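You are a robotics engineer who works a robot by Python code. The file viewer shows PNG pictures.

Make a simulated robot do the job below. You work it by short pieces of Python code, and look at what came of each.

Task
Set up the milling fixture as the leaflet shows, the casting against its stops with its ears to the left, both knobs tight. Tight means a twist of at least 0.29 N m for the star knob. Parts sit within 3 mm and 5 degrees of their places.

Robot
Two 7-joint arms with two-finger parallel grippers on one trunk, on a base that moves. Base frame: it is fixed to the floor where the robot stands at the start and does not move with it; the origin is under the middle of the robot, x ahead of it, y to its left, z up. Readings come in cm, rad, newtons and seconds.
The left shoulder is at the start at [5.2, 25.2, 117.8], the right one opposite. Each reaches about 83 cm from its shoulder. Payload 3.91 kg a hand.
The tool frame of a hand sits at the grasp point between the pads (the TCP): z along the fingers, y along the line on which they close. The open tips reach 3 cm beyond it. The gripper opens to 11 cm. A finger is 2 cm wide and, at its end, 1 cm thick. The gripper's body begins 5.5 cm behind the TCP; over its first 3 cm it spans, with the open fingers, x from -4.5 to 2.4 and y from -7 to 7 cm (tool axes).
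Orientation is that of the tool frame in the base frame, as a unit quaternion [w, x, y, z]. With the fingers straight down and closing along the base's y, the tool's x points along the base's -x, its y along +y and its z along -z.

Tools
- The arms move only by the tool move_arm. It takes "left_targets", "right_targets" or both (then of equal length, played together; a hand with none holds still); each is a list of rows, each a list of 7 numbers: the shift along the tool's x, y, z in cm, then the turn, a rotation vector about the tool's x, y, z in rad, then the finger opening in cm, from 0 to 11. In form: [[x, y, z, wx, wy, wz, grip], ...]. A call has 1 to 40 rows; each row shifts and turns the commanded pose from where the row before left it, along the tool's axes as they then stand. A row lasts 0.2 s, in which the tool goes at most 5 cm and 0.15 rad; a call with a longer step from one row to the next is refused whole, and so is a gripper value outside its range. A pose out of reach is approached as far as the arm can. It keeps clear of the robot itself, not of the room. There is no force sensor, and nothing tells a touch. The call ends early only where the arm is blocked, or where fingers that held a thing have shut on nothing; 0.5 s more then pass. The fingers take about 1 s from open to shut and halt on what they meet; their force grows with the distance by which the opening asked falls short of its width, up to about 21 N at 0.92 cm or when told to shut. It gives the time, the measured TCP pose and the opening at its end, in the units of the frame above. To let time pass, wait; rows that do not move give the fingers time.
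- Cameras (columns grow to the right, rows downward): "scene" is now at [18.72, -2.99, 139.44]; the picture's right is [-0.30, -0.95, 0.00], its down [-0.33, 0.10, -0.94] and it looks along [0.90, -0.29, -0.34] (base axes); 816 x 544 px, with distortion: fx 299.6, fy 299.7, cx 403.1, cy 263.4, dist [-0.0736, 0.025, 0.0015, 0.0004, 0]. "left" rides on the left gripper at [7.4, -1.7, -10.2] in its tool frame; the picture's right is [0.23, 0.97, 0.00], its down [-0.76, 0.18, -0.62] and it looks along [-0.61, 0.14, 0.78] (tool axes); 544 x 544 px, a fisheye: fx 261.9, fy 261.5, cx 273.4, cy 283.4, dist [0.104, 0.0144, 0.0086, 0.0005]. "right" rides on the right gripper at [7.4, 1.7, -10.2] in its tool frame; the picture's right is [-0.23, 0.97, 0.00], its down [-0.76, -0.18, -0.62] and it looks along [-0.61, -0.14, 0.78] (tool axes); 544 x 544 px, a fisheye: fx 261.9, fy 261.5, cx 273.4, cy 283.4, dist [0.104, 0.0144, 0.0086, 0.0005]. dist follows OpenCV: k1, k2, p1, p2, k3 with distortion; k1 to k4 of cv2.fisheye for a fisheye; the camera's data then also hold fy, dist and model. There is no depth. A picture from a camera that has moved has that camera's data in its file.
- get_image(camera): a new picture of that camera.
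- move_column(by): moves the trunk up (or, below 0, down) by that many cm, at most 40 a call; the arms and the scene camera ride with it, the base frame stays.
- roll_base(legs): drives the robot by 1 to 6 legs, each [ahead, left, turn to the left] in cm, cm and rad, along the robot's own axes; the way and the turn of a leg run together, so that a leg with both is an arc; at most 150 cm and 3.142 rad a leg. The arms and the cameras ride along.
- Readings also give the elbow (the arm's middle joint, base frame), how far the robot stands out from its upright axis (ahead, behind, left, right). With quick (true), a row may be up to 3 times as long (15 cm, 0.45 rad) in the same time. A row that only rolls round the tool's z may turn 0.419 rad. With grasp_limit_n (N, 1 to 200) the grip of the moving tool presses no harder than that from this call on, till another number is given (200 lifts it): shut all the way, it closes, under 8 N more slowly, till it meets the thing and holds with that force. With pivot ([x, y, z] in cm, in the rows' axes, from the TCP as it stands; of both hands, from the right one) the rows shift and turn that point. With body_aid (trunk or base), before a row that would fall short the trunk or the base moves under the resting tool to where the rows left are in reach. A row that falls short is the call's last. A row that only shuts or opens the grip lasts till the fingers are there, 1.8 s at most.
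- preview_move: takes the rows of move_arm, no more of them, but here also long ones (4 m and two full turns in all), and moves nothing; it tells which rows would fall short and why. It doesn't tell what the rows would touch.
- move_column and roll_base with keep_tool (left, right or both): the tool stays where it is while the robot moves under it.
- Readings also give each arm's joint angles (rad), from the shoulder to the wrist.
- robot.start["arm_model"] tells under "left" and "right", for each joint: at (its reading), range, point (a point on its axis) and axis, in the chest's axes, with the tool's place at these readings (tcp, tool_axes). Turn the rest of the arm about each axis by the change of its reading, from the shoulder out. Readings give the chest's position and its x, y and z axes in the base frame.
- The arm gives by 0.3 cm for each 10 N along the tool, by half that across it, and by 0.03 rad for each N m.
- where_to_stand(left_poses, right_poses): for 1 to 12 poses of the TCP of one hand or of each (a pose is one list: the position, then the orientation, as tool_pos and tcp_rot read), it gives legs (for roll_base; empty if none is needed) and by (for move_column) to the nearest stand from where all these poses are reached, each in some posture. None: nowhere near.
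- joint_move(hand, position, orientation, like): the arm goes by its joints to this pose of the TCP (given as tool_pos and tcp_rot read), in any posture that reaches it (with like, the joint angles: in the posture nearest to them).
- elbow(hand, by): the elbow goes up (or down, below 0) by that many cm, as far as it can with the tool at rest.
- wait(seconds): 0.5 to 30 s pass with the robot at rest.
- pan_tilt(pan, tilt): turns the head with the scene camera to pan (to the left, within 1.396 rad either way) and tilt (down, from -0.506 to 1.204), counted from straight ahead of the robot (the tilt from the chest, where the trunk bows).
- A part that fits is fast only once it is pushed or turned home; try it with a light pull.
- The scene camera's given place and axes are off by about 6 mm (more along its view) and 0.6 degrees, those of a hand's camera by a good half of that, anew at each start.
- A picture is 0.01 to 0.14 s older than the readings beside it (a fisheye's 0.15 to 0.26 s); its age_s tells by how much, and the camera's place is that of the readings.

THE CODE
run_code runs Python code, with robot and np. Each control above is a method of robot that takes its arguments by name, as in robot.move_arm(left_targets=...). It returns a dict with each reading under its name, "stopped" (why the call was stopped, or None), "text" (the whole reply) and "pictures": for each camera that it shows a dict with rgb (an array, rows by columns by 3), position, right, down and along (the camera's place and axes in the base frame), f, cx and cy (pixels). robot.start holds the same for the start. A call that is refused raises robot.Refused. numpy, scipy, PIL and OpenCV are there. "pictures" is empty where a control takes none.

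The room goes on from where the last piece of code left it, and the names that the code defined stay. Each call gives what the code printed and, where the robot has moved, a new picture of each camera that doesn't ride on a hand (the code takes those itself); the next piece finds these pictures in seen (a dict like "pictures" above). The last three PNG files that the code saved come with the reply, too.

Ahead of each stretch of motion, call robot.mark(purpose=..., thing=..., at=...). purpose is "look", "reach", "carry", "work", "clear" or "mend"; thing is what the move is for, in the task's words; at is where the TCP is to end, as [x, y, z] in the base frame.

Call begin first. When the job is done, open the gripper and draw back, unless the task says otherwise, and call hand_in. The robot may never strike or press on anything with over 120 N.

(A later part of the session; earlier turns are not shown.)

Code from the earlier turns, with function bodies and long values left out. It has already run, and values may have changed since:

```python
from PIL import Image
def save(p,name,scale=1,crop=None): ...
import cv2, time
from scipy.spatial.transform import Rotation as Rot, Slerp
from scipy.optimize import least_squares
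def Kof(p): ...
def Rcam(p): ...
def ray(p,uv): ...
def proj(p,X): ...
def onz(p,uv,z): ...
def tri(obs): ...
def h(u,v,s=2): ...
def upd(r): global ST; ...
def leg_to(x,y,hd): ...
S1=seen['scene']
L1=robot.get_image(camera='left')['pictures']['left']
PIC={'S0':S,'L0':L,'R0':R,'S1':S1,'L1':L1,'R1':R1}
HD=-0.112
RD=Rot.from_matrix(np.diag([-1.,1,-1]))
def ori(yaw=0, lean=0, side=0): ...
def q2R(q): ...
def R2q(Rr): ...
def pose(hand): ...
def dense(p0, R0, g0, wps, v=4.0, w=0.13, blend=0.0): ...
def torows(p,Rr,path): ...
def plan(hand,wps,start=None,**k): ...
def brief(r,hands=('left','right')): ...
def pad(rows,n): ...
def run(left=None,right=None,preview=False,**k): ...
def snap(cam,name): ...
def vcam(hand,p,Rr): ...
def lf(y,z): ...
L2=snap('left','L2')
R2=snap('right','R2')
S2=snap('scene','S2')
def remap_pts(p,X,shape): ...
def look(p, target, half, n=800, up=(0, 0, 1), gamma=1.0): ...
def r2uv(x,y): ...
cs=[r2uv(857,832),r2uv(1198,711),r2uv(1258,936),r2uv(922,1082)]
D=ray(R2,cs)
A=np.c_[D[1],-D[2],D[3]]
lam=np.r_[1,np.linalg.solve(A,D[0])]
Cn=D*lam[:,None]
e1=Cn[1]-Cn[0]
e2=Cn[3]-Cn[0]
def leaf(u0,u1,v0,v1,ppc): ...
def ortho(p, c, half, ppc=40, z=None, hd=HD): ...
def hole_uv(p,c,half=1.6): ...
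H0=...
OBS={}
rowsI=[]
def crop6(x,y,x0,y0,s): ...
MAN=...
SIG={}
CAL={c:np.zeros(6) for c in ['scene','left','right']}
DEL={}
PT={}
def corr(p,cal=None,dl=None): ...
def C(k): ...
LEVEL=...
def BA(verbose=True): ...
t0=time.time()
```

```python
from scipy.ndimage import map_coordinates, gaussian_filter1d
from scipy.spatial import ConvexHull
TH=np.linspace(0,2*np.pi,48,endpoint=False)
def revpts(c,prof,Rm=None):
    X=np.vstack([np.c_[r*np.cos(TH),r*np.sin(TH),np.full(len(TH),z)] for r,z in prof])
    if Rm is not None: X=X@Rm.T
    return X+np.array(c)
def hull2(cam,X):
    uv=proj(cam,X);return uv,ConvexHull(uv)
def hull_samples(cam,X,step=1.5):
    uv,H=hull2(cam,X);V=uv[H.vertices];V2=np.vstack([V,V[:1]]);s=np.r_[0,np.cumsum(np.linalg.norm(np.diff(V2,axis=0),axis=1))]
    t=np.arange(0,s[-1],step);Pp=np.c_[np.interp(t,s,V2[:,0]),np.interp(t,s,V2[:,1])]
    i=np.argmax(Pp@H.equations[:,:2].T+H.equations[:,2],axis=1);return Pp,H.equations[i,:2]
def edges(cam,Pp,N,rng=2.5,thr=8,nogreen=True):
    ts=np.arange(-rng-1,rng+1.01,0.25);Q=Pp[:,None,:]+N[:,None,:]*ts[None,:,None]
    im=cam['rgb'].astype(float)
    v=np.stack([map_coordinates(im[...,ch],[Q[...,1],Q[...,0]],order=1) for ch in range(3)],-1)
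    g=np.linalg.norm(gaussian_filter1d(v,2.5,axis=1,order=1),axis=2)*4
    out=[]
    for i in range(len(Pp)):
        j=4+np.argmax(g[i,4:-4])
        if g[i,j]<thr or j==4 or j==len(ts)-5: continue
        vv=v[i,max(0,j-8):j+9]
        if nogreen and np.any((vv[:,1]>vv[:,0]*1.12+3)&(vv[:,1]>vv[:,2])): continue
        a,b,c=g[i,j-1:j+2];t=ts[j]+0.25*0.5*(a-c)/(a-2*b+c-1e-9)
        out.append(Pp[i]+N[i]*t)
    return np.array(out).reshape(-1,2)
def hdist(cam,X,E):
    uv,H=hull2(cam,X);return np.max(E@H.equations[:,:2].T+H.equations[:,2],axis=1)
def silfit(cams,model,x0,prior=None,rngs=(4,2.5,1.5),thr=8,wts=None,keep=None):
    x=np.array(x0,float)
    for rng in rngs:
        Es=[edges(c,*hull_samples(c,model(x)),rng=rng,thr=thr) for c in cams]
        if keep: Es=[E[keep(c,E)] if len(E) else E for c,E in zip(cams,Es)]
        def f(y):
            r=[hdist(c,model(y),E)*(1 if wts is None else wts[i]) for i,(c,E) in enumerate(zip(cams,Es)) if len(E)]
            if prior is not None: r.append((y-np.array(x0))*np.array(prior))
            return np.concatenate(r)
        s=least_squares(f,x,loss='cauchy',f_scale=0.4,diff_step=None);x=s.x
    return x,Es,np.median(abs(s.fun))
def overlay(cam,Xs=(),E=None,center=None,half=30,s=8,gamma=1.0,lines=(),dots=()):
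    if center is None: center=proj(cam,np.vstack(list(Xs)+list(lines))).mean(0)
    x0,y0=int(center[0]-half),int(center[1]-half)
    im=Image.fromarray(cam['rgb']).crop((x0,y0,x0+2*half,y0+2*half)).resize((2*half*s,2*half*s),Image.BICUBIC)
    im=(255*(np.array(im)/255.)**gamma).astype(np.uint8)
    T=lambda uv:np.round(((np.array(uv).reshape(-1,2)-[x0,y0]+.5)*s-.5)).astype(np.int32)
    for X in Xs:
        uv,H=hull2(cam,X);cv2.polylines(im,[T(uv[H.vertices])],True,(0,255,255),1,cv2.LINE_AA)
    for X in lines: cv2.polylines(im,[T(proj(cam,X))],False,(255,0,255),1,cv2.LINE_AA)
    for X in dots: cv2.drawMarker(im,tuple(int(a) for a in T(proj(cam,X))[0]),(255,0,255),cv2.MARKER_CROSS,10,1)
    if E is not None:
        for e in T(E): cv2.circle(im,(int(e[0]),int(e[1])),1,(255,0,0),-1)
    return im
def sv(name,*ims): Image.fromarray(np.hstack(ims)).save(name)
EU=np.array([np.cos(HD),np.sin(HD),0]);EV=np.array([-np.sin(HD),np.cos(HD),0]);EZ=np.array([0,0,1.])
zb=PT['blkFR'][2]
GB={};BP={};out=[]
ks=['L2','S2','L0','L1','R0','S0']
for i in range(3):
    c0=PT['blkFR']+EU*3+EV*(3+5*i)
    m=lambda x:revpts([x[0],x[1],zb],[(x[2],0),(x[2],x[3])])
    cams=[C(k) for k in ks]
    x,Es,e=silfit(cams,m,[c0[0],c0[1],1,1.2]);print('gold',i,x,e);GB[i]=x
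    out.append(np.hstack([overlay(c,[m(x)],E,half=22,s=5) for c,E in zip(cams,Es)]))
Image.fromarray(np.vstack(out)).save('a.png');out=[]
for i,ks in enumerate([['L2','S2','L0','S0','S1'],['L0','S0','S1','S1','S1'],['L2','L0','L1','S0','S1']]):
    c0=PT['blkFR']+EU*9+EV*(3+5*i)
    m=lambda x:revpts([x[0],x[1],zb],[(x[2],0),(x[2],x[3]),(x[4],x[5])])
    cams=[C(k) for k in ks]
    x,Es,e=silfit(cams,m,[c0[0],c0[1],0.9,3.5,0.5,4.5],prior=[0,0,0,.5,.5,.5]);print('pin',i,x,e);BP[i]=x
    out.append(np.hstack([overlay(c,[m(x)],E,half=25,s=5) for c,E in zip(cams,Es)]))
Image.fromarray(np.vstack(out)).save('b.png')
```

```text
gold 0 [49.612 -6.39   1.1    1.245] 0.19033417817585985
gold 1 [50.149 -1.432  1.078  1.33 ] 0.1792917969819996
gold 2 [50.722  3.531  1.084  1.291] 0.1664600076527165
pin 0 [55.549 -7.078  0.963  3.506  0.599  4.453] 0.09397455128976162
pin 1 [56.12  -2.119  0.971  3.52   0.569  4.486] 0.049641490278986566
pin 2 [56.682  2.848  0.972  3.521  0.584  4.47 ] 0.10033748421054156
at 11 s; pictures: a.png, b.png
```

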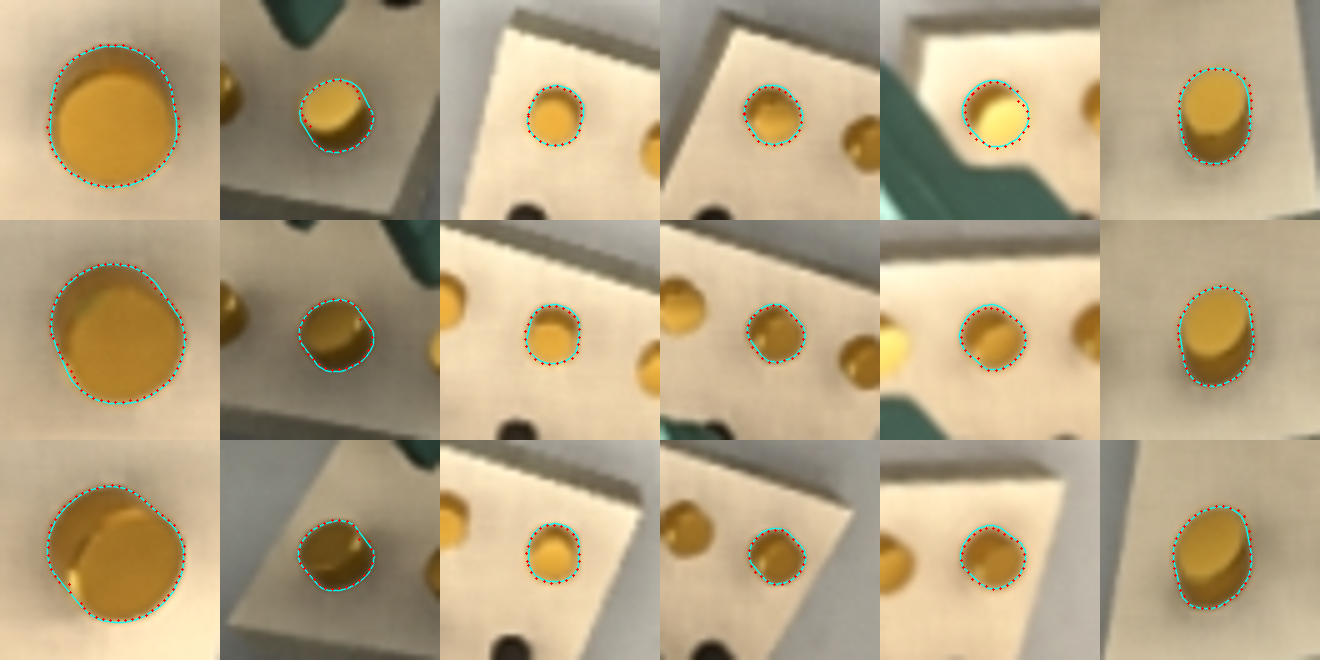

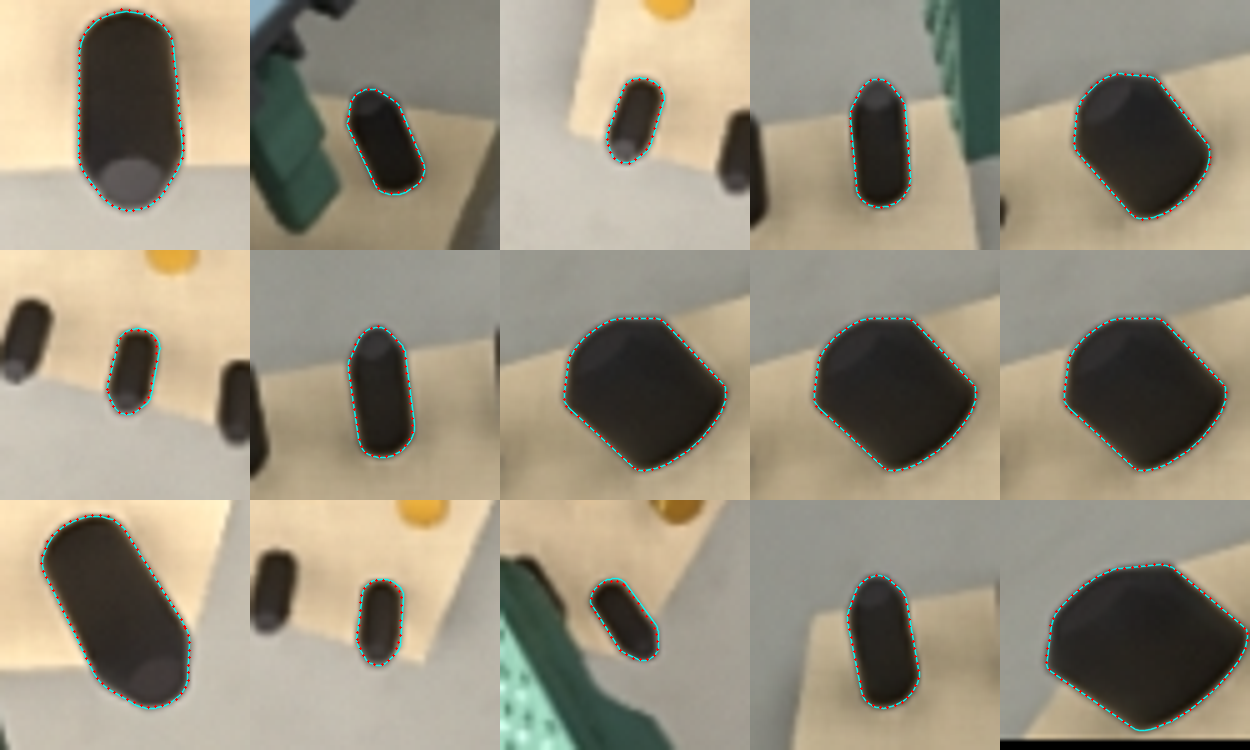

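```python
def orth(M): u,s,vt=np.linalg.svd(M); return u@vt
CAMT={'left':(np.array([7.42,-1.72,-10.22]),orth(np.array([[0.2275,0.9738,0],[-0.761,0.1778,-0.624],[-0.6076,0.142,0.7814]]).T)),
      'right':(np.array([7.42,1.72,-10.22]),orth(np.array([[-0.2275,0.9738,0],[-0.761,-0.1778,-0.624],[-0.6076,-0.142,0.7814]]).T))}
def tcam(p,cal=None):
    t,M=CAMT[p['cam']];c=dict(p);c.update(position=t,right=M[:,0],down=M[:,1],along=M[:,2]);return corr(c,cal)
def fing(g,s): return np.array([[1,s*g/2,-3],[1,s*g/2,3],[-1,s*g/2,3],[-1,s*g/2,-3]])
ims=[]
for k,g in (('L2',4.01),('L1',11.01),('R2',11.0)):
    c=tcam(PIC[k]);ims.append(np.vstack([overlay(c,lines=[fing(g,s)],center=proj(c,[0,s*g/2,1.5]),half=32,s=7,gamma=0.7) for s in(1,-1)]))
sv('a.png',*ims)
def box(x,y,z,n=5): return np.array(np.meshgrid(np.linspace(*x,n),np.linspace(*y,n),np.linspace(*z,n))).reshape(3,-1).T
def gparts(hand,g,n=2):
    t,M=CAMT[hand]
    return [box((-1.6,1.6),(-6.8,6.8),(-7.6,-5.5),n),box((-2.5,2.5),(-5.8,5.8),(-10.5,-7.5),n),box((-4.5,0),(-2.5,2.5),(-10.5,-5.5),n),
      box((-1.9,1.9),(-1.9,1.9),(-2.6,0.2),n)@M.T+t,box((-3.3,3.3),(-3.3,3.3),(-22,-10.5),n),box((3,9),(min(0,t[1])-.8,max(0,t[1])+.8),(-13,-11),n),
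      box((-1,1),(g/2,g/2+1),(0.5,3),n),box((-1,1),(-g/2-1,-g/2),(0.5,3),n),box((-1,1),(g/2,g/2+1.6),(-5.5,0.5),n),box((-1,1),(-g/2-1.6,-g/2),(-5.5,0.5),n)]
pl,Rl=pose('left');prr,Rrr=pose('right')
sv('b.png',overlay(C('S2'),[Rl.apply(X)+pl for X in gparts('left',4)],half=90,s=4,gamma=.7),overlay(C('S0'),[RD.apply(X)+[32.28,-28.77,123.04] for X in gparts('right',11)],center=(690,280),half=180,s=2,gamma=.7))
```

```text
at 11 s; pictures: a.png, b.png
```

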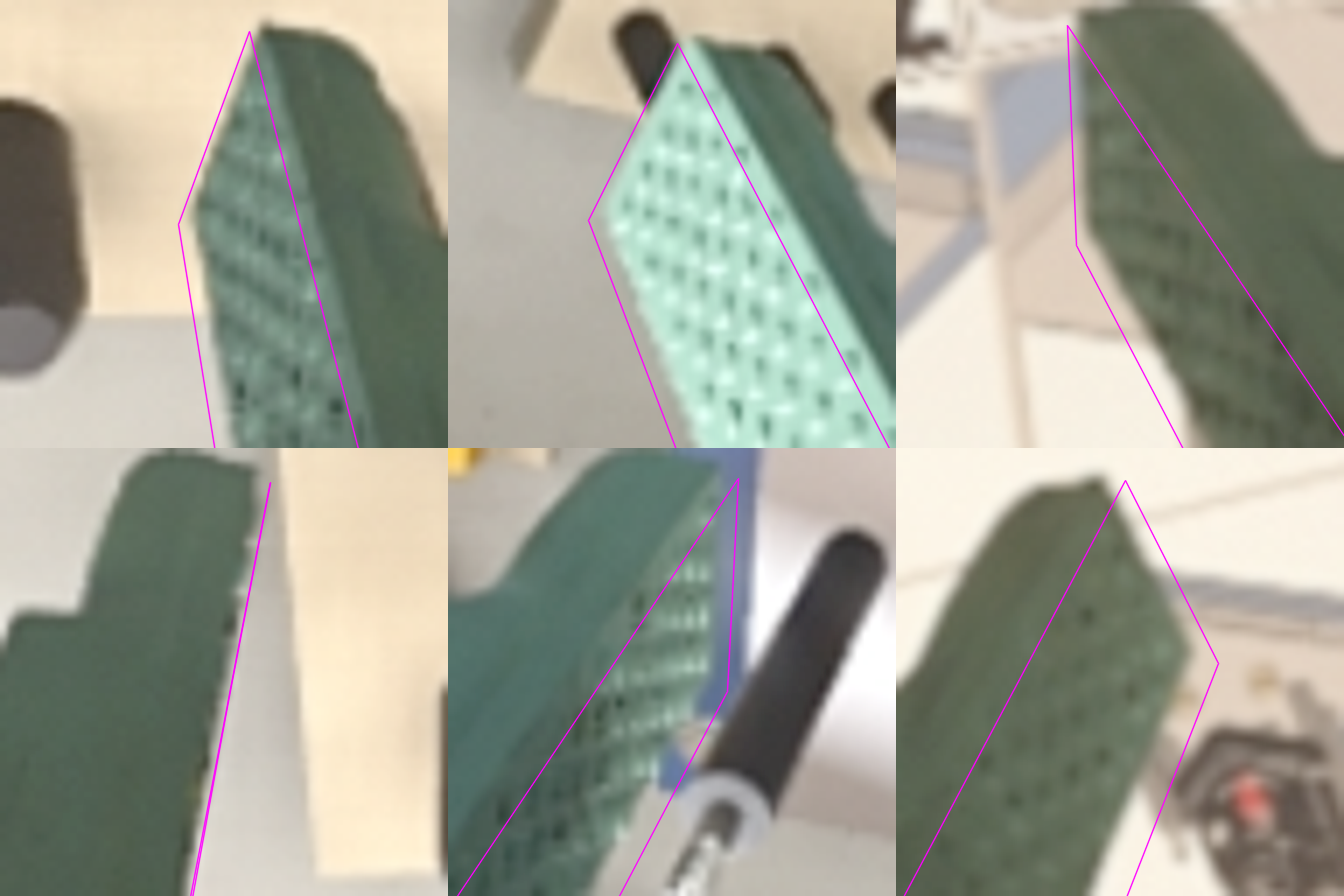

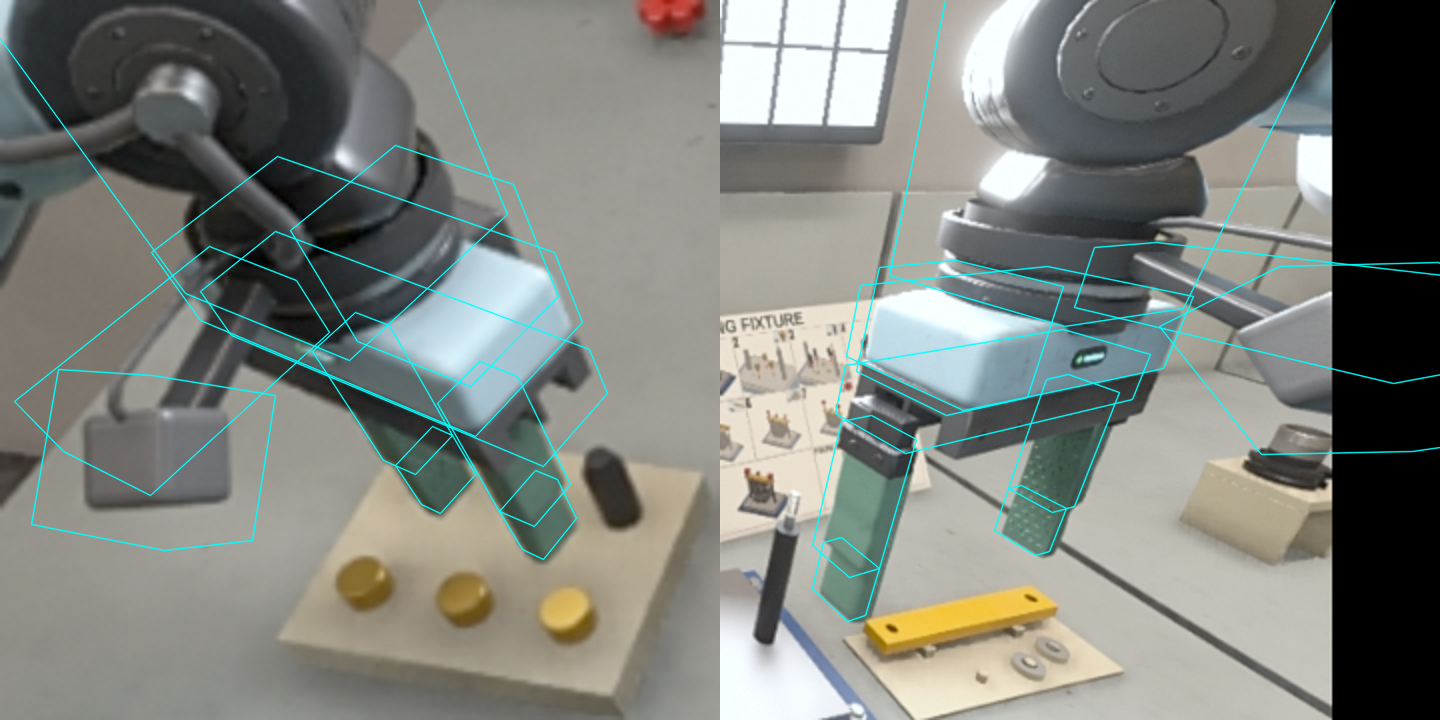

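```python
def cyl(r,z,n=5): return revpts([0,0,0],[(r,zz) for zz in np.linspace(*z,n)])
def gparts(hand,g,n=2):
    t,M=CAMT[hand]
    return [box((-2.4,2.4),(-6,6),(-10.3,-5.5),n),box((-4.5,0),(-2.8,2.8),(-10.5,-5.5),n),
      box((-1.6,1.6),(-1.6,1.6),(-2.6,0.2),n)@M.T+t,cyl(3.3,(-15,-10.3),n),cyl(4.8,(-22,-15),n),box((3,8),(min(0,t[1])-.5,max(0,t[1])+.7),(-13,-10.7),n),
      box((-1,1),(g/2,g/2+1.1),(0.9,3),n),box((-1,1),(-g/2-1.1,-g/2),(0.9,3),n),box((-1,1),(g/2,g/2+1.6),(-7.5,0.9),n),box((-1,1),(-g/2-1.6,-g/2),(-7.5,0.9),n)]
ZP=PT['sF'][2]
STUD={}
ims=[]
for nme,ks in (('studL',['S0','S1','S2','L1','R0','R1']),('studR',['S0','S2','L0','L1','R0','S2'])):
    m=lambda x:revpts([x[0],x[1],ZP],[(x[2],0),(x[2],x[3])])
    cams=[C(k) for k in ks]
    x,Es,e=silfit(cams,m,[*PT[nme][:2],1,13.7]);print(nme,x,e);STUD[nme]=x
    ims.append(np.hstack([overlay(c,[m(x)],E,half=55,s=2) for c,E in zip(cams,Es)]))
Image.fromarray(np.vstack(ims)).save('a.png')
PC=np.r_[(STUD['studL'][:2]+STUD['studR'][:2])/2,ZP]
def uvz(X): X=np.array(X)-PC; return np.stack([X@EU,X@EV,X[...,2]],-1)
def W(u,v,z=0): return PC+EU*u+EV*v+EZ*z
for n in H0: print(n,uvz(PT[n]))
def clr(hand,p,Rr,g):
    X=Rr.apply(np.vstack(gparts(hand,g,9)))+p;best=99
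    for s in STUD.values():
        rr=np.hypot(X[:,0]-s[0],X[:,1]-s[1])
        for r0,zt in((1.0,ZP+13.8),(0.45,107.2)):
            a=rr-r0;b=X[:,2]-zt;best=min(best,np.where((a<0)&(b<0),np.maximum(a,b),np.hypot(np.maximum(a,0),np.maximum(b,0))).min())
    return best
ys=list(range(-180,181,15));print('   ',' '.join('%4d'%y for y in ys))
for n in H0: print(n,' ',' '.join('%4.1f'%clr('left',PT[n]+EZ*(3.2 if n[0]=='s' else 4.5),ori(y),3.5) for y in ys))
```

```text
studL [ 55.444 -23.664   1.03   13.938] 0.1920294324818954
studR [ 53.3   -42.513   1.032  13.968] 0.11050592082591493
hB [ 7.049 -1.823  0.002]
sR [ 0.222 -3.196  0.001]
sF [-3.769  2.403  0.   ]
hF [-2.755  6.11   0.002]
sB [4.231 2.393 0.001]
hL [3.231 6.113 0.   ]
    -180 -165 -150 -135 -120 -105  -90  -75  -60  -45  -30  -15    0   15   30   45   60   75   90  105  120  135  150  165  180
hB    3.9  4.1  4.5  4.9  4.7  4.1  3.0  2.4  2.3  3.4  3.2  3.0  3.3  1.0 -0.3 -0.1  2.0  3.6  4.4  3.2  3.0  3.4  3.2  3.0  3.9
sR   -0.6 -0.9  0.2  0.5  0.1  0.6  0.8  0.5 -0.0  0.8 -0.3 -0.8 -0.6 -0.9  0.2  0.9 -0.3 -0.4 -0.3  0.2  1.1  0.9 -0.3 -0.8 -0.6
sF    0.8  1.9  0.0 -0.8 -0.8  0.2  2.1  2.5  1.0  0.7  1.0  0.8  0.8  2.1  1.7  2.2  2.5  2.0  1.2  1.1  1.0  0.7  1.0  0.8  0.8
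hF   -0.5 -0.1 -0.3 -0.4 -0.4  0.6  0.0 -0.4 -0.5 -0.8 -0.8 -0.5 -0.5 -0.7 -0.8 -0.7 -0.8 -0.7 -1.0 -0.4 -0.5 -0.8 -0.8 -0.5 -0.5
sB    1.1  0.9  1.3  1.0  1.0  1.9 -0.1 -0.9 -0.8  0.3  2.3  2.5  1.1  0.9  1.3  1.0  1.0  1.8  2.0  2.4  2.8  2.5  2.0  2.3  1.1
hL   -0.4 -0.6 -0.9 -0.8 -0.9 -0.5 -0.0 -0.3 -0.2 -0.2  0.2  0.7 -0.1 -0.6 -0.9 -0.8 -0.9 -0.5 -0.6 -0.8 -0.7 -0.8 -0.9 -0.7 -0.4
at 11 s; pictures: a.png
```

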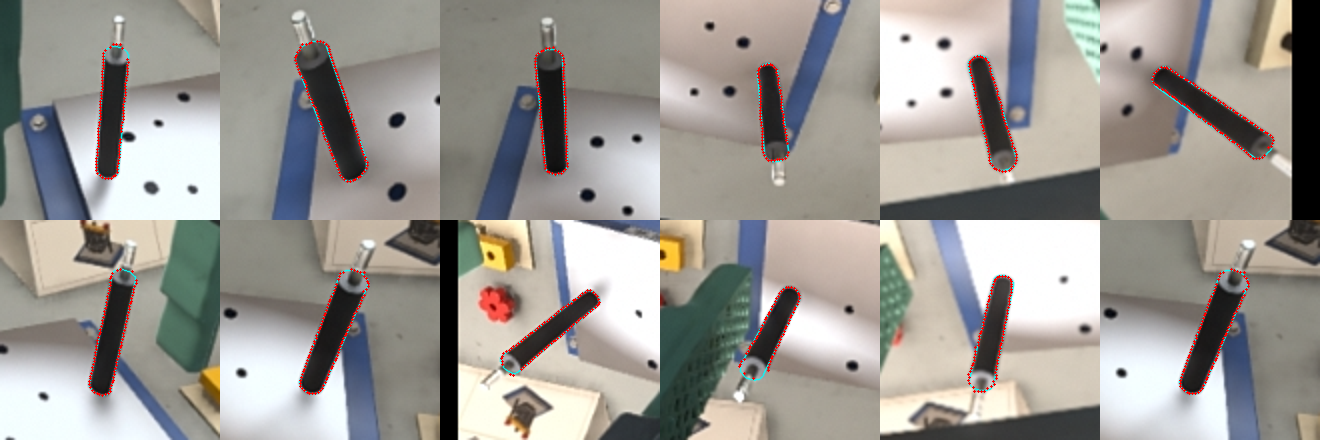

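```python
ys=list(range(-75,121,15))
for n in H0:
    print(n,'  ',' '.join('%4d'%y for y in ys))
    for ln in (-20,-10,0,10,20,30):
        vals=[]
        for y in ys:
            Rr=ori(y,ln);tip=PT[n]+EZ*(0.4 if n[0]=='s' else 1.5)
            vals.append(clr('left',tip-Rr.apply([0,0,3]),Rr,3.5))
        print('%4d '%ln,' '.join('%4.1f'%v for v in vals))
```

```text
hB     -75  -60  -45  -30  -15    0   15   30   45   60   75   90  105  120
 -20   1.8  2.9  3.4  4.1  4.9  4.2  4.3  4.8  5.0  4.7  3.4  3.4  2.2  1.7
 -10   2.0  2.9  3.4  3.4  4.1  3.3  1.8  2.0  2.0  3.4  4.8  5.2  4.5  3.5
   0   2.4  2.3  3.4  3.2  3.0  3.3  1.0 -0.3 -0.1  2.0  3.6  4.4  3.2  3.0
  10  -0.2 -0.3  2.5  3.2  2.2  1.9  1.3 -1.0 -0.8  0.6  2.7  2.2  2.0  2.9
  20  -0.8 -1.0  1.3  3.1  2.2  0.7  1.0 -0.7 -1.0 -0.3  0.6  0.4  1.8  2.9
  30  -0.5 -1.0 -0.2  1.4  2.2  0.7 -0.6 -0.3 -1.0 -0.5 -0.4  0.1  1.8  2.9
sR     -75  -60  -45  -30  -15    0   15   30   45   60   75   90  105  120
 -20  -0.8 -0.8 -0.9 -0.6 -0.9 -0.1  1.5  1.1 -0.0  0.5  0.7  0.7  1.2  2.4
 -10  -0.8 -0.5 -0.9 -0.6 -0.9 -0.7 -0.0  1.5  0.3 -0.3 -0.3  0.0  0.8  2.2
   0   0.5 -0.0  0.8 -0.3 -0.8 -0.6 -0.9  0.2  1.0 -0.3 -0.4 -0.3  0.3  1.2
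  10   2.0  1.4  1.2  1.1 -0.5 -0.7 -1.0 -0.3 -0.8 -0.2 -0.6 -0.6 -0.2 -0.3
  20   1.2  2.4  2.5  2.2  1.1 -0.5 -1.0 -0.3 -0.8 -0.9 -0.9 -0.8 -0.6 -0.8
  30  -0.3  1.0  1.8  2.4  2.2  1.0 -0.7 -0.3 -0.8 -1.0 -1.0 -0.8 -0.9 -1.0
sF     -75  -60  -45  -30  -15    0   15   30   45   60   75   90  105  120
 -20   0.6  0.9  2.0  1.2  0.8  0.1 -0.9 -0.7 -0.8 -0.8 -0.8 -0.2 -0.5 -0.2
 -10   4.0  2.5  1.2  1.0  0.8  0.1 -0.2  0.4 -0.1 -0.1 -0.1  0.0  0.3 -0.2
   0   2.5  1.0  0.7  1.0  0.8  0.8  2.1  1.7  2.2  2.5  2.0  1.3  1.2  1.0
  10   0.3 -0.2  0.7  1.0  1.0  2.1  3.0  3.1  3.7  3.9  2.0 -0.9 -0.8  1.6
  20  -0.5 -0.2  0.7  1.1  2.1  3.6  4.2  4.7  4.1  2.6  2.4 -0.8 -1.0  0.9
  30  -0.5 -0.2  0.7  1.8  3.4  4.1  4.5  5.1  4.1  2.2  0.9 -0.4 -0.9 -0.2
hF     -75  -60  -45  -30  -15    0   15   30   45   60   75   90  105  120
 -20   0.7  0.4  0.0 -0.8 -0.5 -1.0 -1.0 -1.0 -0.7 -1.0 -0.9 -1.0 -0.8 -0.6
 -10   0.7 -0.2 -0.8 -0.8 -0.5 -1.0 -0.7 -0.9 -0.7 -1.0 -0.7 -1.0 -0.8 -0.6
   0  -0.4 -0.5 -0.8 -0.8 -0.5 -0.5 -0.7 -0.8 -0.7 -0.8 -0.7 -1.0 -0.4 -0.5
  10  -0.8 -0.6 -0.8 -0.8  0.1 -0.4 -0.4  0.1  0.4  0.4  0.1 -0.6 -0.3 -0.2
  20  -0.8 -0.6 -0.7  0.1  0.3  0.6  1.2  1.8  2.0  2.0  1.7  0.2  0.4  0.3
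  30  -0.8 -0.3 -0.0  0.3  0.5  1.0  1.7  2.2  2.7  2.6  1.9 -1.0  0.1  0.4
sB     -75  -60  -45  -30  -15    0   15   30   45   60   75   90  105  120
 -20   2.7  2.8  3.6  4.5  4.8  4.0  2.5  1.4  1.0  0.2 -0.9 -0.6 -0.9 -0.9
 -10  -0.1  0.3  1.8  3.1  4.0  2.5  1.4  1.3  1.0  0.2  0.1  0.5  0.2 -0.0
   0  -0.8 -0.8  0.4  2.4  2.5  1.1  0.9  1.3  1.0  1.0  1.9  2.0  2.4  2.8
  10  -0.9 -0.8  0.1  0.5  0.3  0.1  0.9  1.3  0.6 -0.9  0.7  2.8  4.0  4.0
  20  -0.8 -0.9 -0.5 -0.4 -0.7  0.1  0.9  1.3  0.9 -1.0 -0.7  1.5  2.8  2.9
  30  -0.4 -0.9 -0.5 -0.5 -0.8  0.1  0.9  1.3  0.3 -0.9 -0.7 -0.3  1.0  2.6
hL     -75  -60  -45  -30  -15    0   15   30   45   60   75   90  105  120
 -20  -0.3 -0.4  0.2  1.3  1.6  1.3  0.8  0.5 -0.4 -0.9 -0.5 -0.9 -0.9 -0.7
 -10  -0.4 -0.3 -0.3  0.2  1.3  1.3  0.4 -0.8 -0.8 -1.0 -0.5 -0.8 -0.9 -0.7
   0  -0.3 -0.2 -0.2  0.2  0.7 -0.1 -0.6 -0.9 -0.8 -0.9 -0.5 -0.6 -0.8 -0.7
  10  -0.3 -0.6 -0.8 -0.8 -0.4 -0.6 -0.6 -1.0 -0.8 -0.6  0.2 -0.4  0.1  0.6
  20  -0.9 -0.6 -0.9 -0.8 -0.9 -1.0 -0.6 -1.0 -0.2  0.5  0.1  1.1  1.8  2.2
  30  -0.9 -0.7 -0.9 -0.9 -0.9 -1.0 -0.6  0.1  0.3  0.1 -0.9  1.1  2.2  2.7
at 11 s; pictures: none, as the robot has not moved
```

```python
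GPROF=[(1.1,-0.65),(1.1,0.65)]; BPROF=[(0.98,-2.2),(0.98,1.3),(0.59,2.28)]
for i in range(3):
    PT['g%d'%i]=np.r_[GB[i][:2],zb+0.65];PT['b%d'%i]=np.r_[BP[i][:2],zb+2.2]
LEVEL+= [['g0','g1','g2'],['b0','b1','b2']]
def sil_obs(k,n,sig=0.2,rngs=(4,2.5,1.5)):
    c=C(k);prof=GPROF if n[0]=='g' else BPROF
    m=lambda x:revpts([x[0],x[1],PT[n][2]],prof)
    x,Es,e=silfit([c],m,PT[n][:2],rngs=rngs)
    OBS[(k,n)]=proj(c,[x[0],x[1],PT[n][2]]);SIG[(k,n)]=sig
    return overlay(c,[m(x)],Es[0],half=50,s=4),x,e
for k in ['L2','S2','L0','L1','R0','S0']:
    for i in range(3): sil_obs(k,'g%d'%i)
for i,ks in enumerate([['L2','S2','L0','S0','S1'],['L0','S0','S1'],['L2','L0','L1','S0','S1']]):
    for k in ks: sil_obs(k,'b%d'%i)
BA(False)
def tcp_of(k):
    c=C(k);tc=tcam(PIC[k]);Rm=Rcam(c)@Rcam(tc).T
    return c['position']-Rm@tc['position'],Rot.from_matrix(Rm)
def tilt(Rr,Rt): return (Rr*Rt.inv()).as_rotvec()*1000
print(PT['g0'],tcp_of('L2')[0])
zb=PT['blkFR'][2];print(zb)
tgt=np.r_[PT['g0'][:2],zb+5.7]
robot.mark(purpose='reach',thing='rest button',at=[float(a) for a in np.r_[PT['g0'][:2],zb+3.25]])
run(left=plan('left',[(tgt,ori(-22),3.6)],start=tcp_of('L2')))
snap('left','L3')
print(tcp_of('L3')[0],tilt(tcp_of('L3')[1],ori(-22)))
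save(PIC['L3'],'l.png',2)
```

```text
scene [ 0.121 -0.035 -0.685] [ 2.079  6.82  -1.163] sd [0.17  0.157 0.145] [2.354 1.786 1.934]
left [-0.23   0.142 -0.311] [-2.602  7.153 -0.705] sd [0.165 0.159 0.149] [2.387 1.765 1.907]
right [ 0.294 -0.171  0.217] [ 6.904 -3.038 -4.033] sd [0.172 0.162 0.141] [2.718 2.194 2.004]
cost 253.47323419672966 dof 290
[49.58  -6.369 89.044] [ 48.921  -6.607 100.817]
88.35544227121486
t=12.2 stopped=None
 left pos [49.56, -6.24, 94.1] q [-0.002, 0.246, 0.969, -0.001] gap 3.61 j [1.913, 1.019, -1.667, 2.164, -1.665, 1.471, -2.381]
 !! left joints allow a turn about the tool's z of: [0.524, -5.411]
[49.617 -6.35  94.223] [-1.147  5.331 -1.343]
at 12 s; pictures: scene, l.png
```

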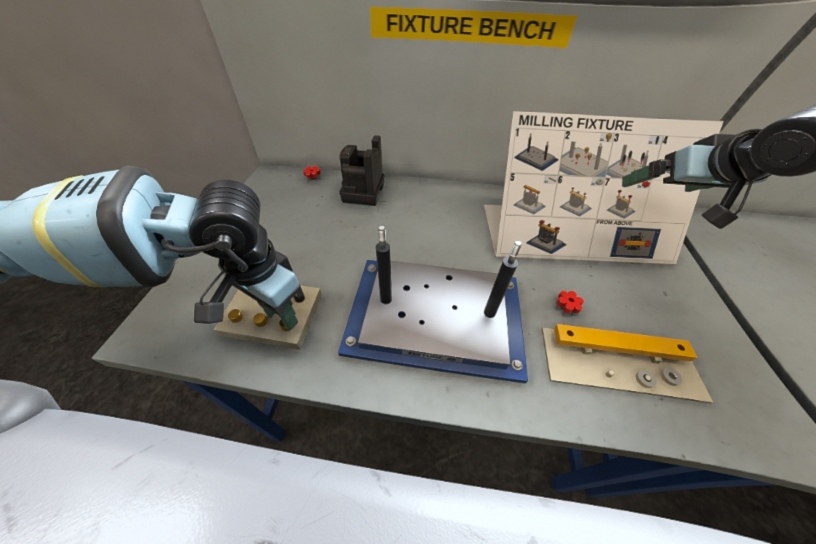

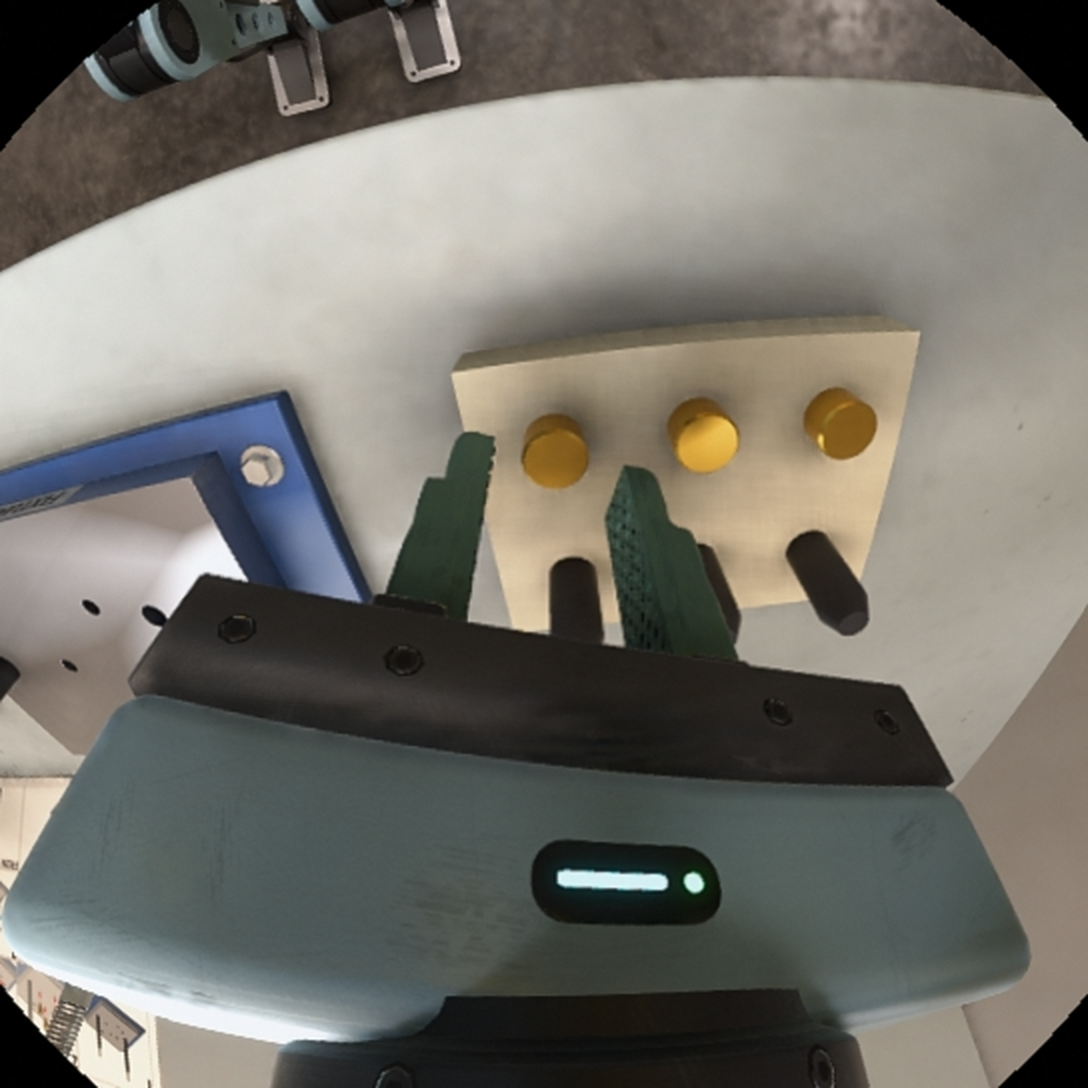

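```python
def hole_obs(k,names,half=1.2):
    for n in names:
        uv,dm,im=hole_uv(C(k),PT[n],half)
        ok=uv is not None and abs(dm-(0.93 if n[0]=='s' else 1.33))<0.1
        if ok: OBS[(k,n)]=uv;SIG[(k,n)]=0.15
        print(n,'%.3f'%dm if dm else None,ok,end='; ')
    print()
def man(k,**d):
    for n,uv in d.items(): OBS[(k,n)]=np.array(h(*uv));SIG[(k,n)]=0.6
def resect(k,quiet=False):
    ns=[n for kk,n in OBS if kk==k];X=np.array([PT[n] for n in ns]);uv=np.array([OBS[(k,n)] for n in ns]);sg=np.array([SIG[(k,n)] for n in ns])
    f=lambda d:np.r_[((proj(corr(PIC[k],None,d),X).reshape(-1,2)-uv)/sg[:,None]).ravel(),d/np.array([.08]*3+[.002]*3)]
    s=least_squares(f,np.zeros(6),loss='soft_l1',f_scale=2,x_scale='jac');DEL[k]=s.x
    if not quiet: print(k,'del',s.x[:3],s.x[3:]*1000,'res',dict(zip(ns,np.round(np.linalg.norm(s.fun[:-6].reshape(-1,2),axis=1)*sg,2).tolist())))
ims=[sil_obs('L3',n)[0] for n in ['g0','g1','g2','b2']]
hole_obs('L3',['sF','sR'])
man('L3',blkFR=(451,373),blkFL=(920,332),blueFL=(279,394),stFL=(189,477))
resect('L3');BA(False);resect('L3')
sv('a.png',*ims)
p,Rr=tcp_of('L3');print(p,tilt(Rr,ori(-22)),PT['g0'],PT['blkFR'],PT['sF'])
```

```text
sF 0.930 True; sR 0.911 True; 
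L3 del [-0.165 -0.207  0.244] [ 1.068  1.355 12.179] res {'g0': 0.43, 'g1': 1.31, 'g2': 0.23, 'b2': 0.24, 'sF': 0.05, 'sR': 0.1, 'blkFR': 1.15, 'blkFL': 0.73, 'blueFL': 1.94, 'stFL': 0.28}
scene [ 0.137 -0.091 -0.623] [ 2.145  7.23  -0.111] sd [0.162 0.154 0.141] [2.262 1.777 1.88 ]
left [-0.288  0.235 -0.296] [-2.688  8.815 -1.776] sd [0.157 0.149 0.147] [2.154 1.687 1.813]
right [ 0.262 -0.114  0.285] [ 6.64  -3.556 -3.196] sd [0.163 0.16  0.137] [2.68  2.178 1.963]
cost 317.19373457753244 dof 310
L3 del [-0.076 -0.085  0.124] [0.148 0.853 8.621] res {'g0': 0.29, 'g1': 0.84, 'g2': 0.13, 'b2': 0.14, 'sF': 0.02, 'sR': 0.09, 'blkFR': 0.7, 'blkFL': 0.5, 'blueFL': 1.41, 'stFL': 0.24}
[49.547 -6.37  94.341] [-1.023  6.179  7.279] [49.77  -6.341 88.908] [46.423 -8.978 88.216] [ 51.016 -30.299  89.24 ]
at 12 s; pictures: a.png
```

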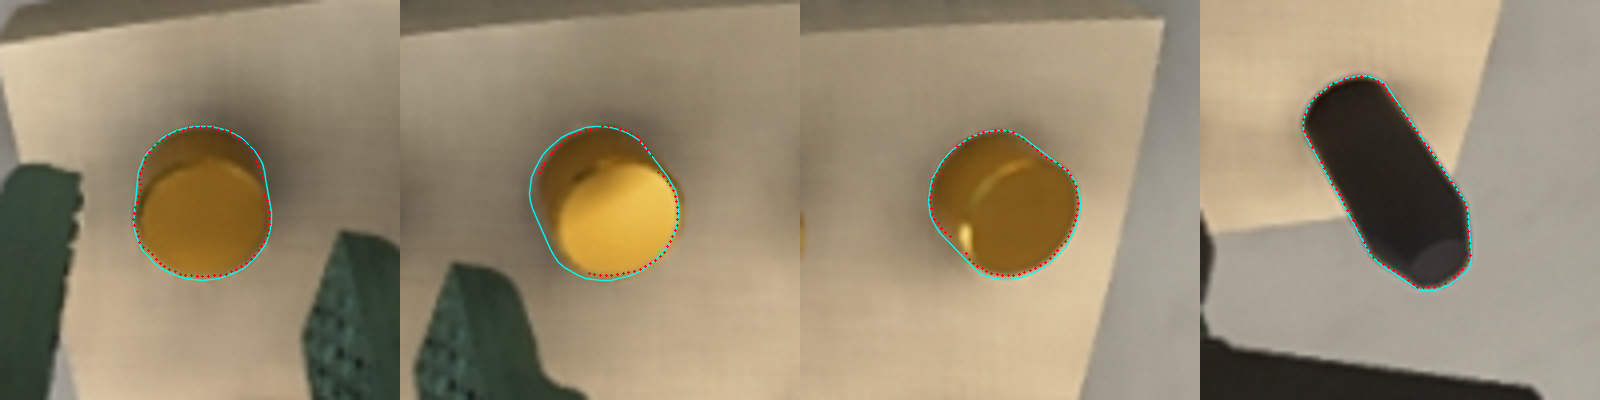

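```python
print(PIC['L3']['age_s'],PIC['L3']['position'])
old=PIC['L3']['rgb'].copy()
snap('left','L3');print(PIC['L3']['age_s'],PIC['L3']['position'],np.abs(old.astype(float)-PIC['L3']['rgb']).mean())
def drop(k):
    for key in [q for q in OBS if q[0]==k]: OBS.pop(key)
    DEL.pop(k,None)
drop('L3');BA(False)
GPROF=[(1.1,-0.65),(1.1,0.55),(1.0,0.68)]
def blue(c): c=dict(c);c['rgb']=np.repeat(c['rgb'][...,2:3],3,2).copy();return c
def bluec(c):
    c=dict(c);im=c['rgb'].astype(float);g=(im[...,1]>im[...,0]*1.12+3)&(im[...,1]>im[...,2]);o=np.repeat(im[...,2:3],3,2);o[g]=im[g];c['rgb']=o.astype(np.uint8);return c
def sil_obs(k,n,sig=0.2,rngs=(4,2.5,1.5)):
    c=C(k);prof=GPROF if n[0]=='g' else BPROF
    m=lambda x:revpts([x[0],x[1],PT[n][2]],prof)
    x,Es,e=silfit([bluec(c) if n[0]=='g' else c],m,PT[n][:2],rngs=rngs)
    OBS[(k,n)]=proj(c,[x[0],x[1],PT[n][2]]);SIG[(k,n)]=sig
    return overlay(c,[m(x)],Es[0],half=50,s=4),x,e
ims=[sil_obs('L3',n)[0] for n in ['g0','g1','g2','b2']]
hole_obs('L3',['sF','sR'])
resect('L3')
sv('a.png',*ims)
```

```text
0.232 [ 42.33  -4.31 104.48]
0.232 [ 42.33  -4.31 104.48] 6.718663269535756
scene [ 0.121 -0.035 -0.685] [ 2.079  6.82  -1.163] sd [0.17  0.157 0.145] [2.354 1.786 1.934]
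left [-0.23   0.142 -0.311] [-2.602  7.153 -0.705] sd [0.165 0.159 0.149] [2.387 1.765 1.907]
right [ 0.294 -0.171  0.217] [ 6.904 -3.038 -4.033] sd [0.172 0.162 0.141] [2.718 2.194 2.004]
cost 253.473234166047 dof 290
sF 0.929 True; sR 0.911 True; 
L3 del [-0.189 -0.22   0.211] [ 0.839 -0.111 12.391] res {'g0': 0.2, 'g1': 0.41, 'g2': 0.19, 'b2': 0.24, 'sF': 0.01, 'sR': 0.09}
at 12 s; pictures: a.png
```

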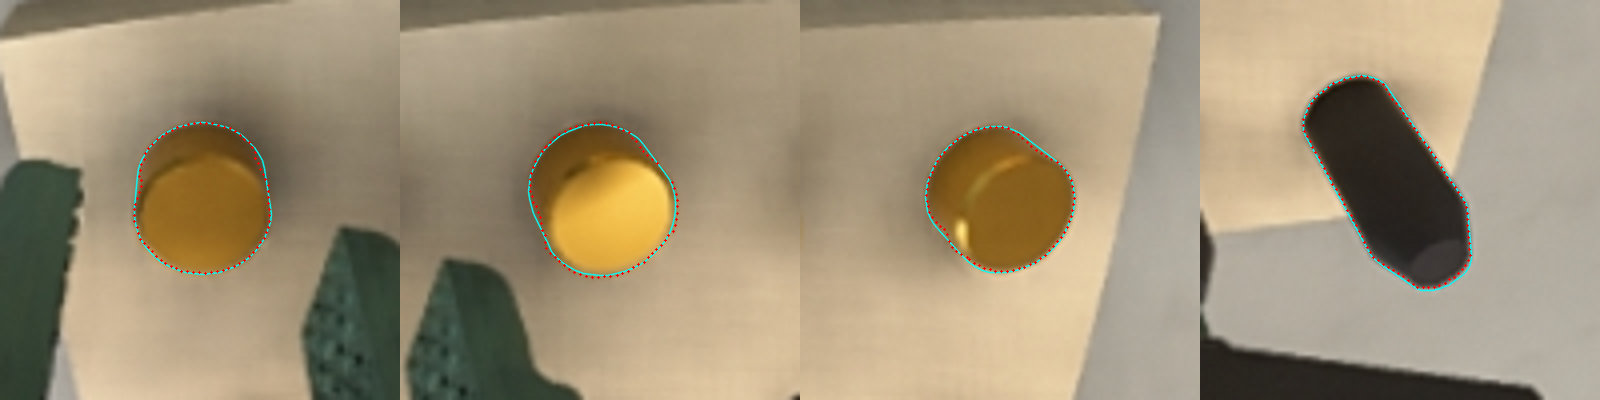

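```python
r=upd(robot.wait(seconds=0.5));brief(r,['left'])
drop('L3');snap('left','L3');print(PIC['L3']['age_s'],PIC['L3']['position'])
ims=[sil_obs('L3',n)[0] for n in ['g0','g1','g2','b2']]
hole_obs('L3',['sF','sR'])
resect('L3')
sv('a.png',*ims)
p,Rr=tcp_of('L3');print(p,tilt(Rr,ori(-22)),PT['g0'],PT['blkFR'],PT['sF'])
```

```text
t=12.7 stopped=None
 left pos [49.54, -6.23, 94.1] q [-0.002, 0.246, 0.969, -0.002] gap 3.61 j [1.913, 1.019, -1.667, 2.166, -1.665, 1.471, -2.379]
0.242 [ 42.3   -4.31 104.47]
sF 0.959 True; sR 0.888 True; 
L3 del [-0.092 -0.145 -0.121] [-1.025  0.048 -0.89 ] res {'g0': 0.11, 'g1': 0.06, 'g2': 0.2, 'b2': 0.25, 'sF': 0.11, 'sR': 0.11}
[49.502 -6.502 94.099] [-2.038  4.725 -1.038] [49.58  -6.369 89.044] [46.219 -9.002 88.355] [ 50.868 -30.25   89.34 ]
at 13 s; pictures: scene, a.png
```

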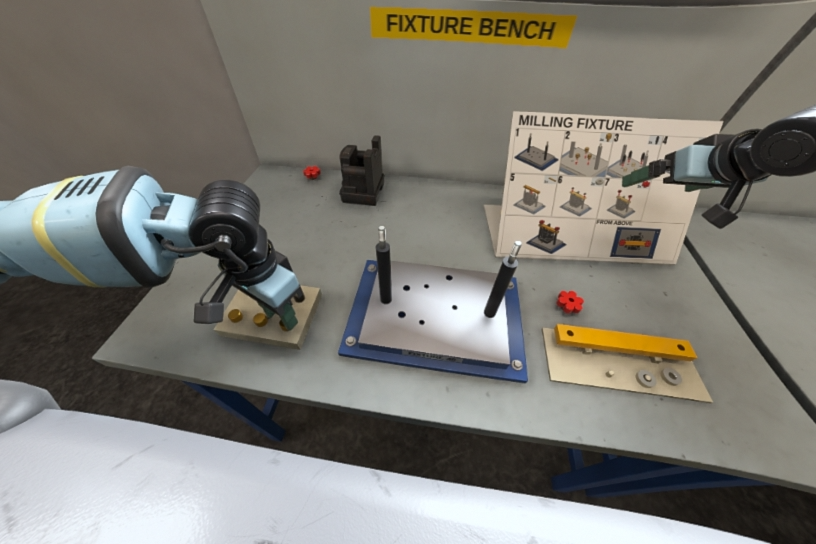

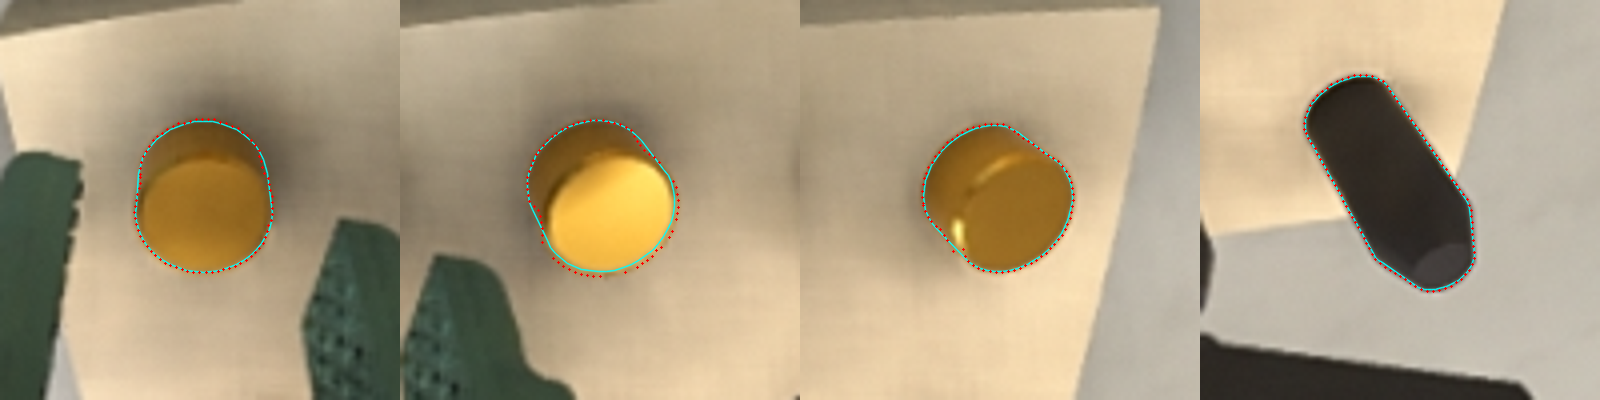

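```python
BA(False)
zb=PT['blkFR'][2];ZP=PT['sF'][2]
p,Rr=tcp_of('L3');print(p,PT['g0'],zb,ZP)
tgt=np.r_[PT['g0'][:2],zb+3.25]
rows=plan('left',[(tgt,ori(-22),3.6,1.5)],start=(p,Rr))+[[0,0,0,0,0,0,0]]
run(left=rows)
snap('left','L4')
ims=[sil_obs('L4',n)[0] for n in ['g1','g2','b2']]
hole_obs('L4',['sF','sR'])
resect('L4')
p,Rr=tcp_of('L4');print(p,tilt(Rr,ori(-22)),tgt)
save(PIC['L4'],'l.png',2);sv('a.png',*ims,overlay(C('L4'),[revpts(PT['g0'],GPROF)],half=50,s=4))
```

```text
scene [ 0.101 -0.071 -0.635] [ 2.964  6.671 -0.348] sd [0.162 0.153 0.141] [2.26  1.776 1.881]
left [-0.265  0.169 -0.273] [-4.289  7.232 -0.052] sd [0.157 0.149 0.147] [2.158 1.691 1.813]
right [ 0.332 -0.132  0.254] [ 6.129 -2.644 -3.23 ] sd [0.163 0.16  0.137] [2.681 2.179 1.965]
cost 259.7590017765738 dof 302
[49.557 -6.435 94.15 ] [49.693 -6.348 89.109] 88.4115581822966 89.38752791663958
t=13.9 stopped=None
 left pos [49.9, -6.05, 91.78] q [0.002, 0.246, 0.969, 0.001] gap 2.08 j [1.864, 1.014, -1.689, 2.147, -1.73, 1.429, -2.382]
 !! left joints allow a turn about the tool's z of: [0.524, -5.411]
sF 0.914 True; sR 0.897 True; 
L4 del [-0.094 -0.078  0.043] [-0.134 -0.913  1.557] res {'g1': 0.61, 'g2': 0.18, 'b2': 0.17, 'sF': 0.12, 'sR': 0.08}
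[49.75  -6.293 91.694] [ 0.806 -1.801  0.719] [49.693 -6.348 91.662]
at 14 s; pictures: scene, l.png, a.png
```

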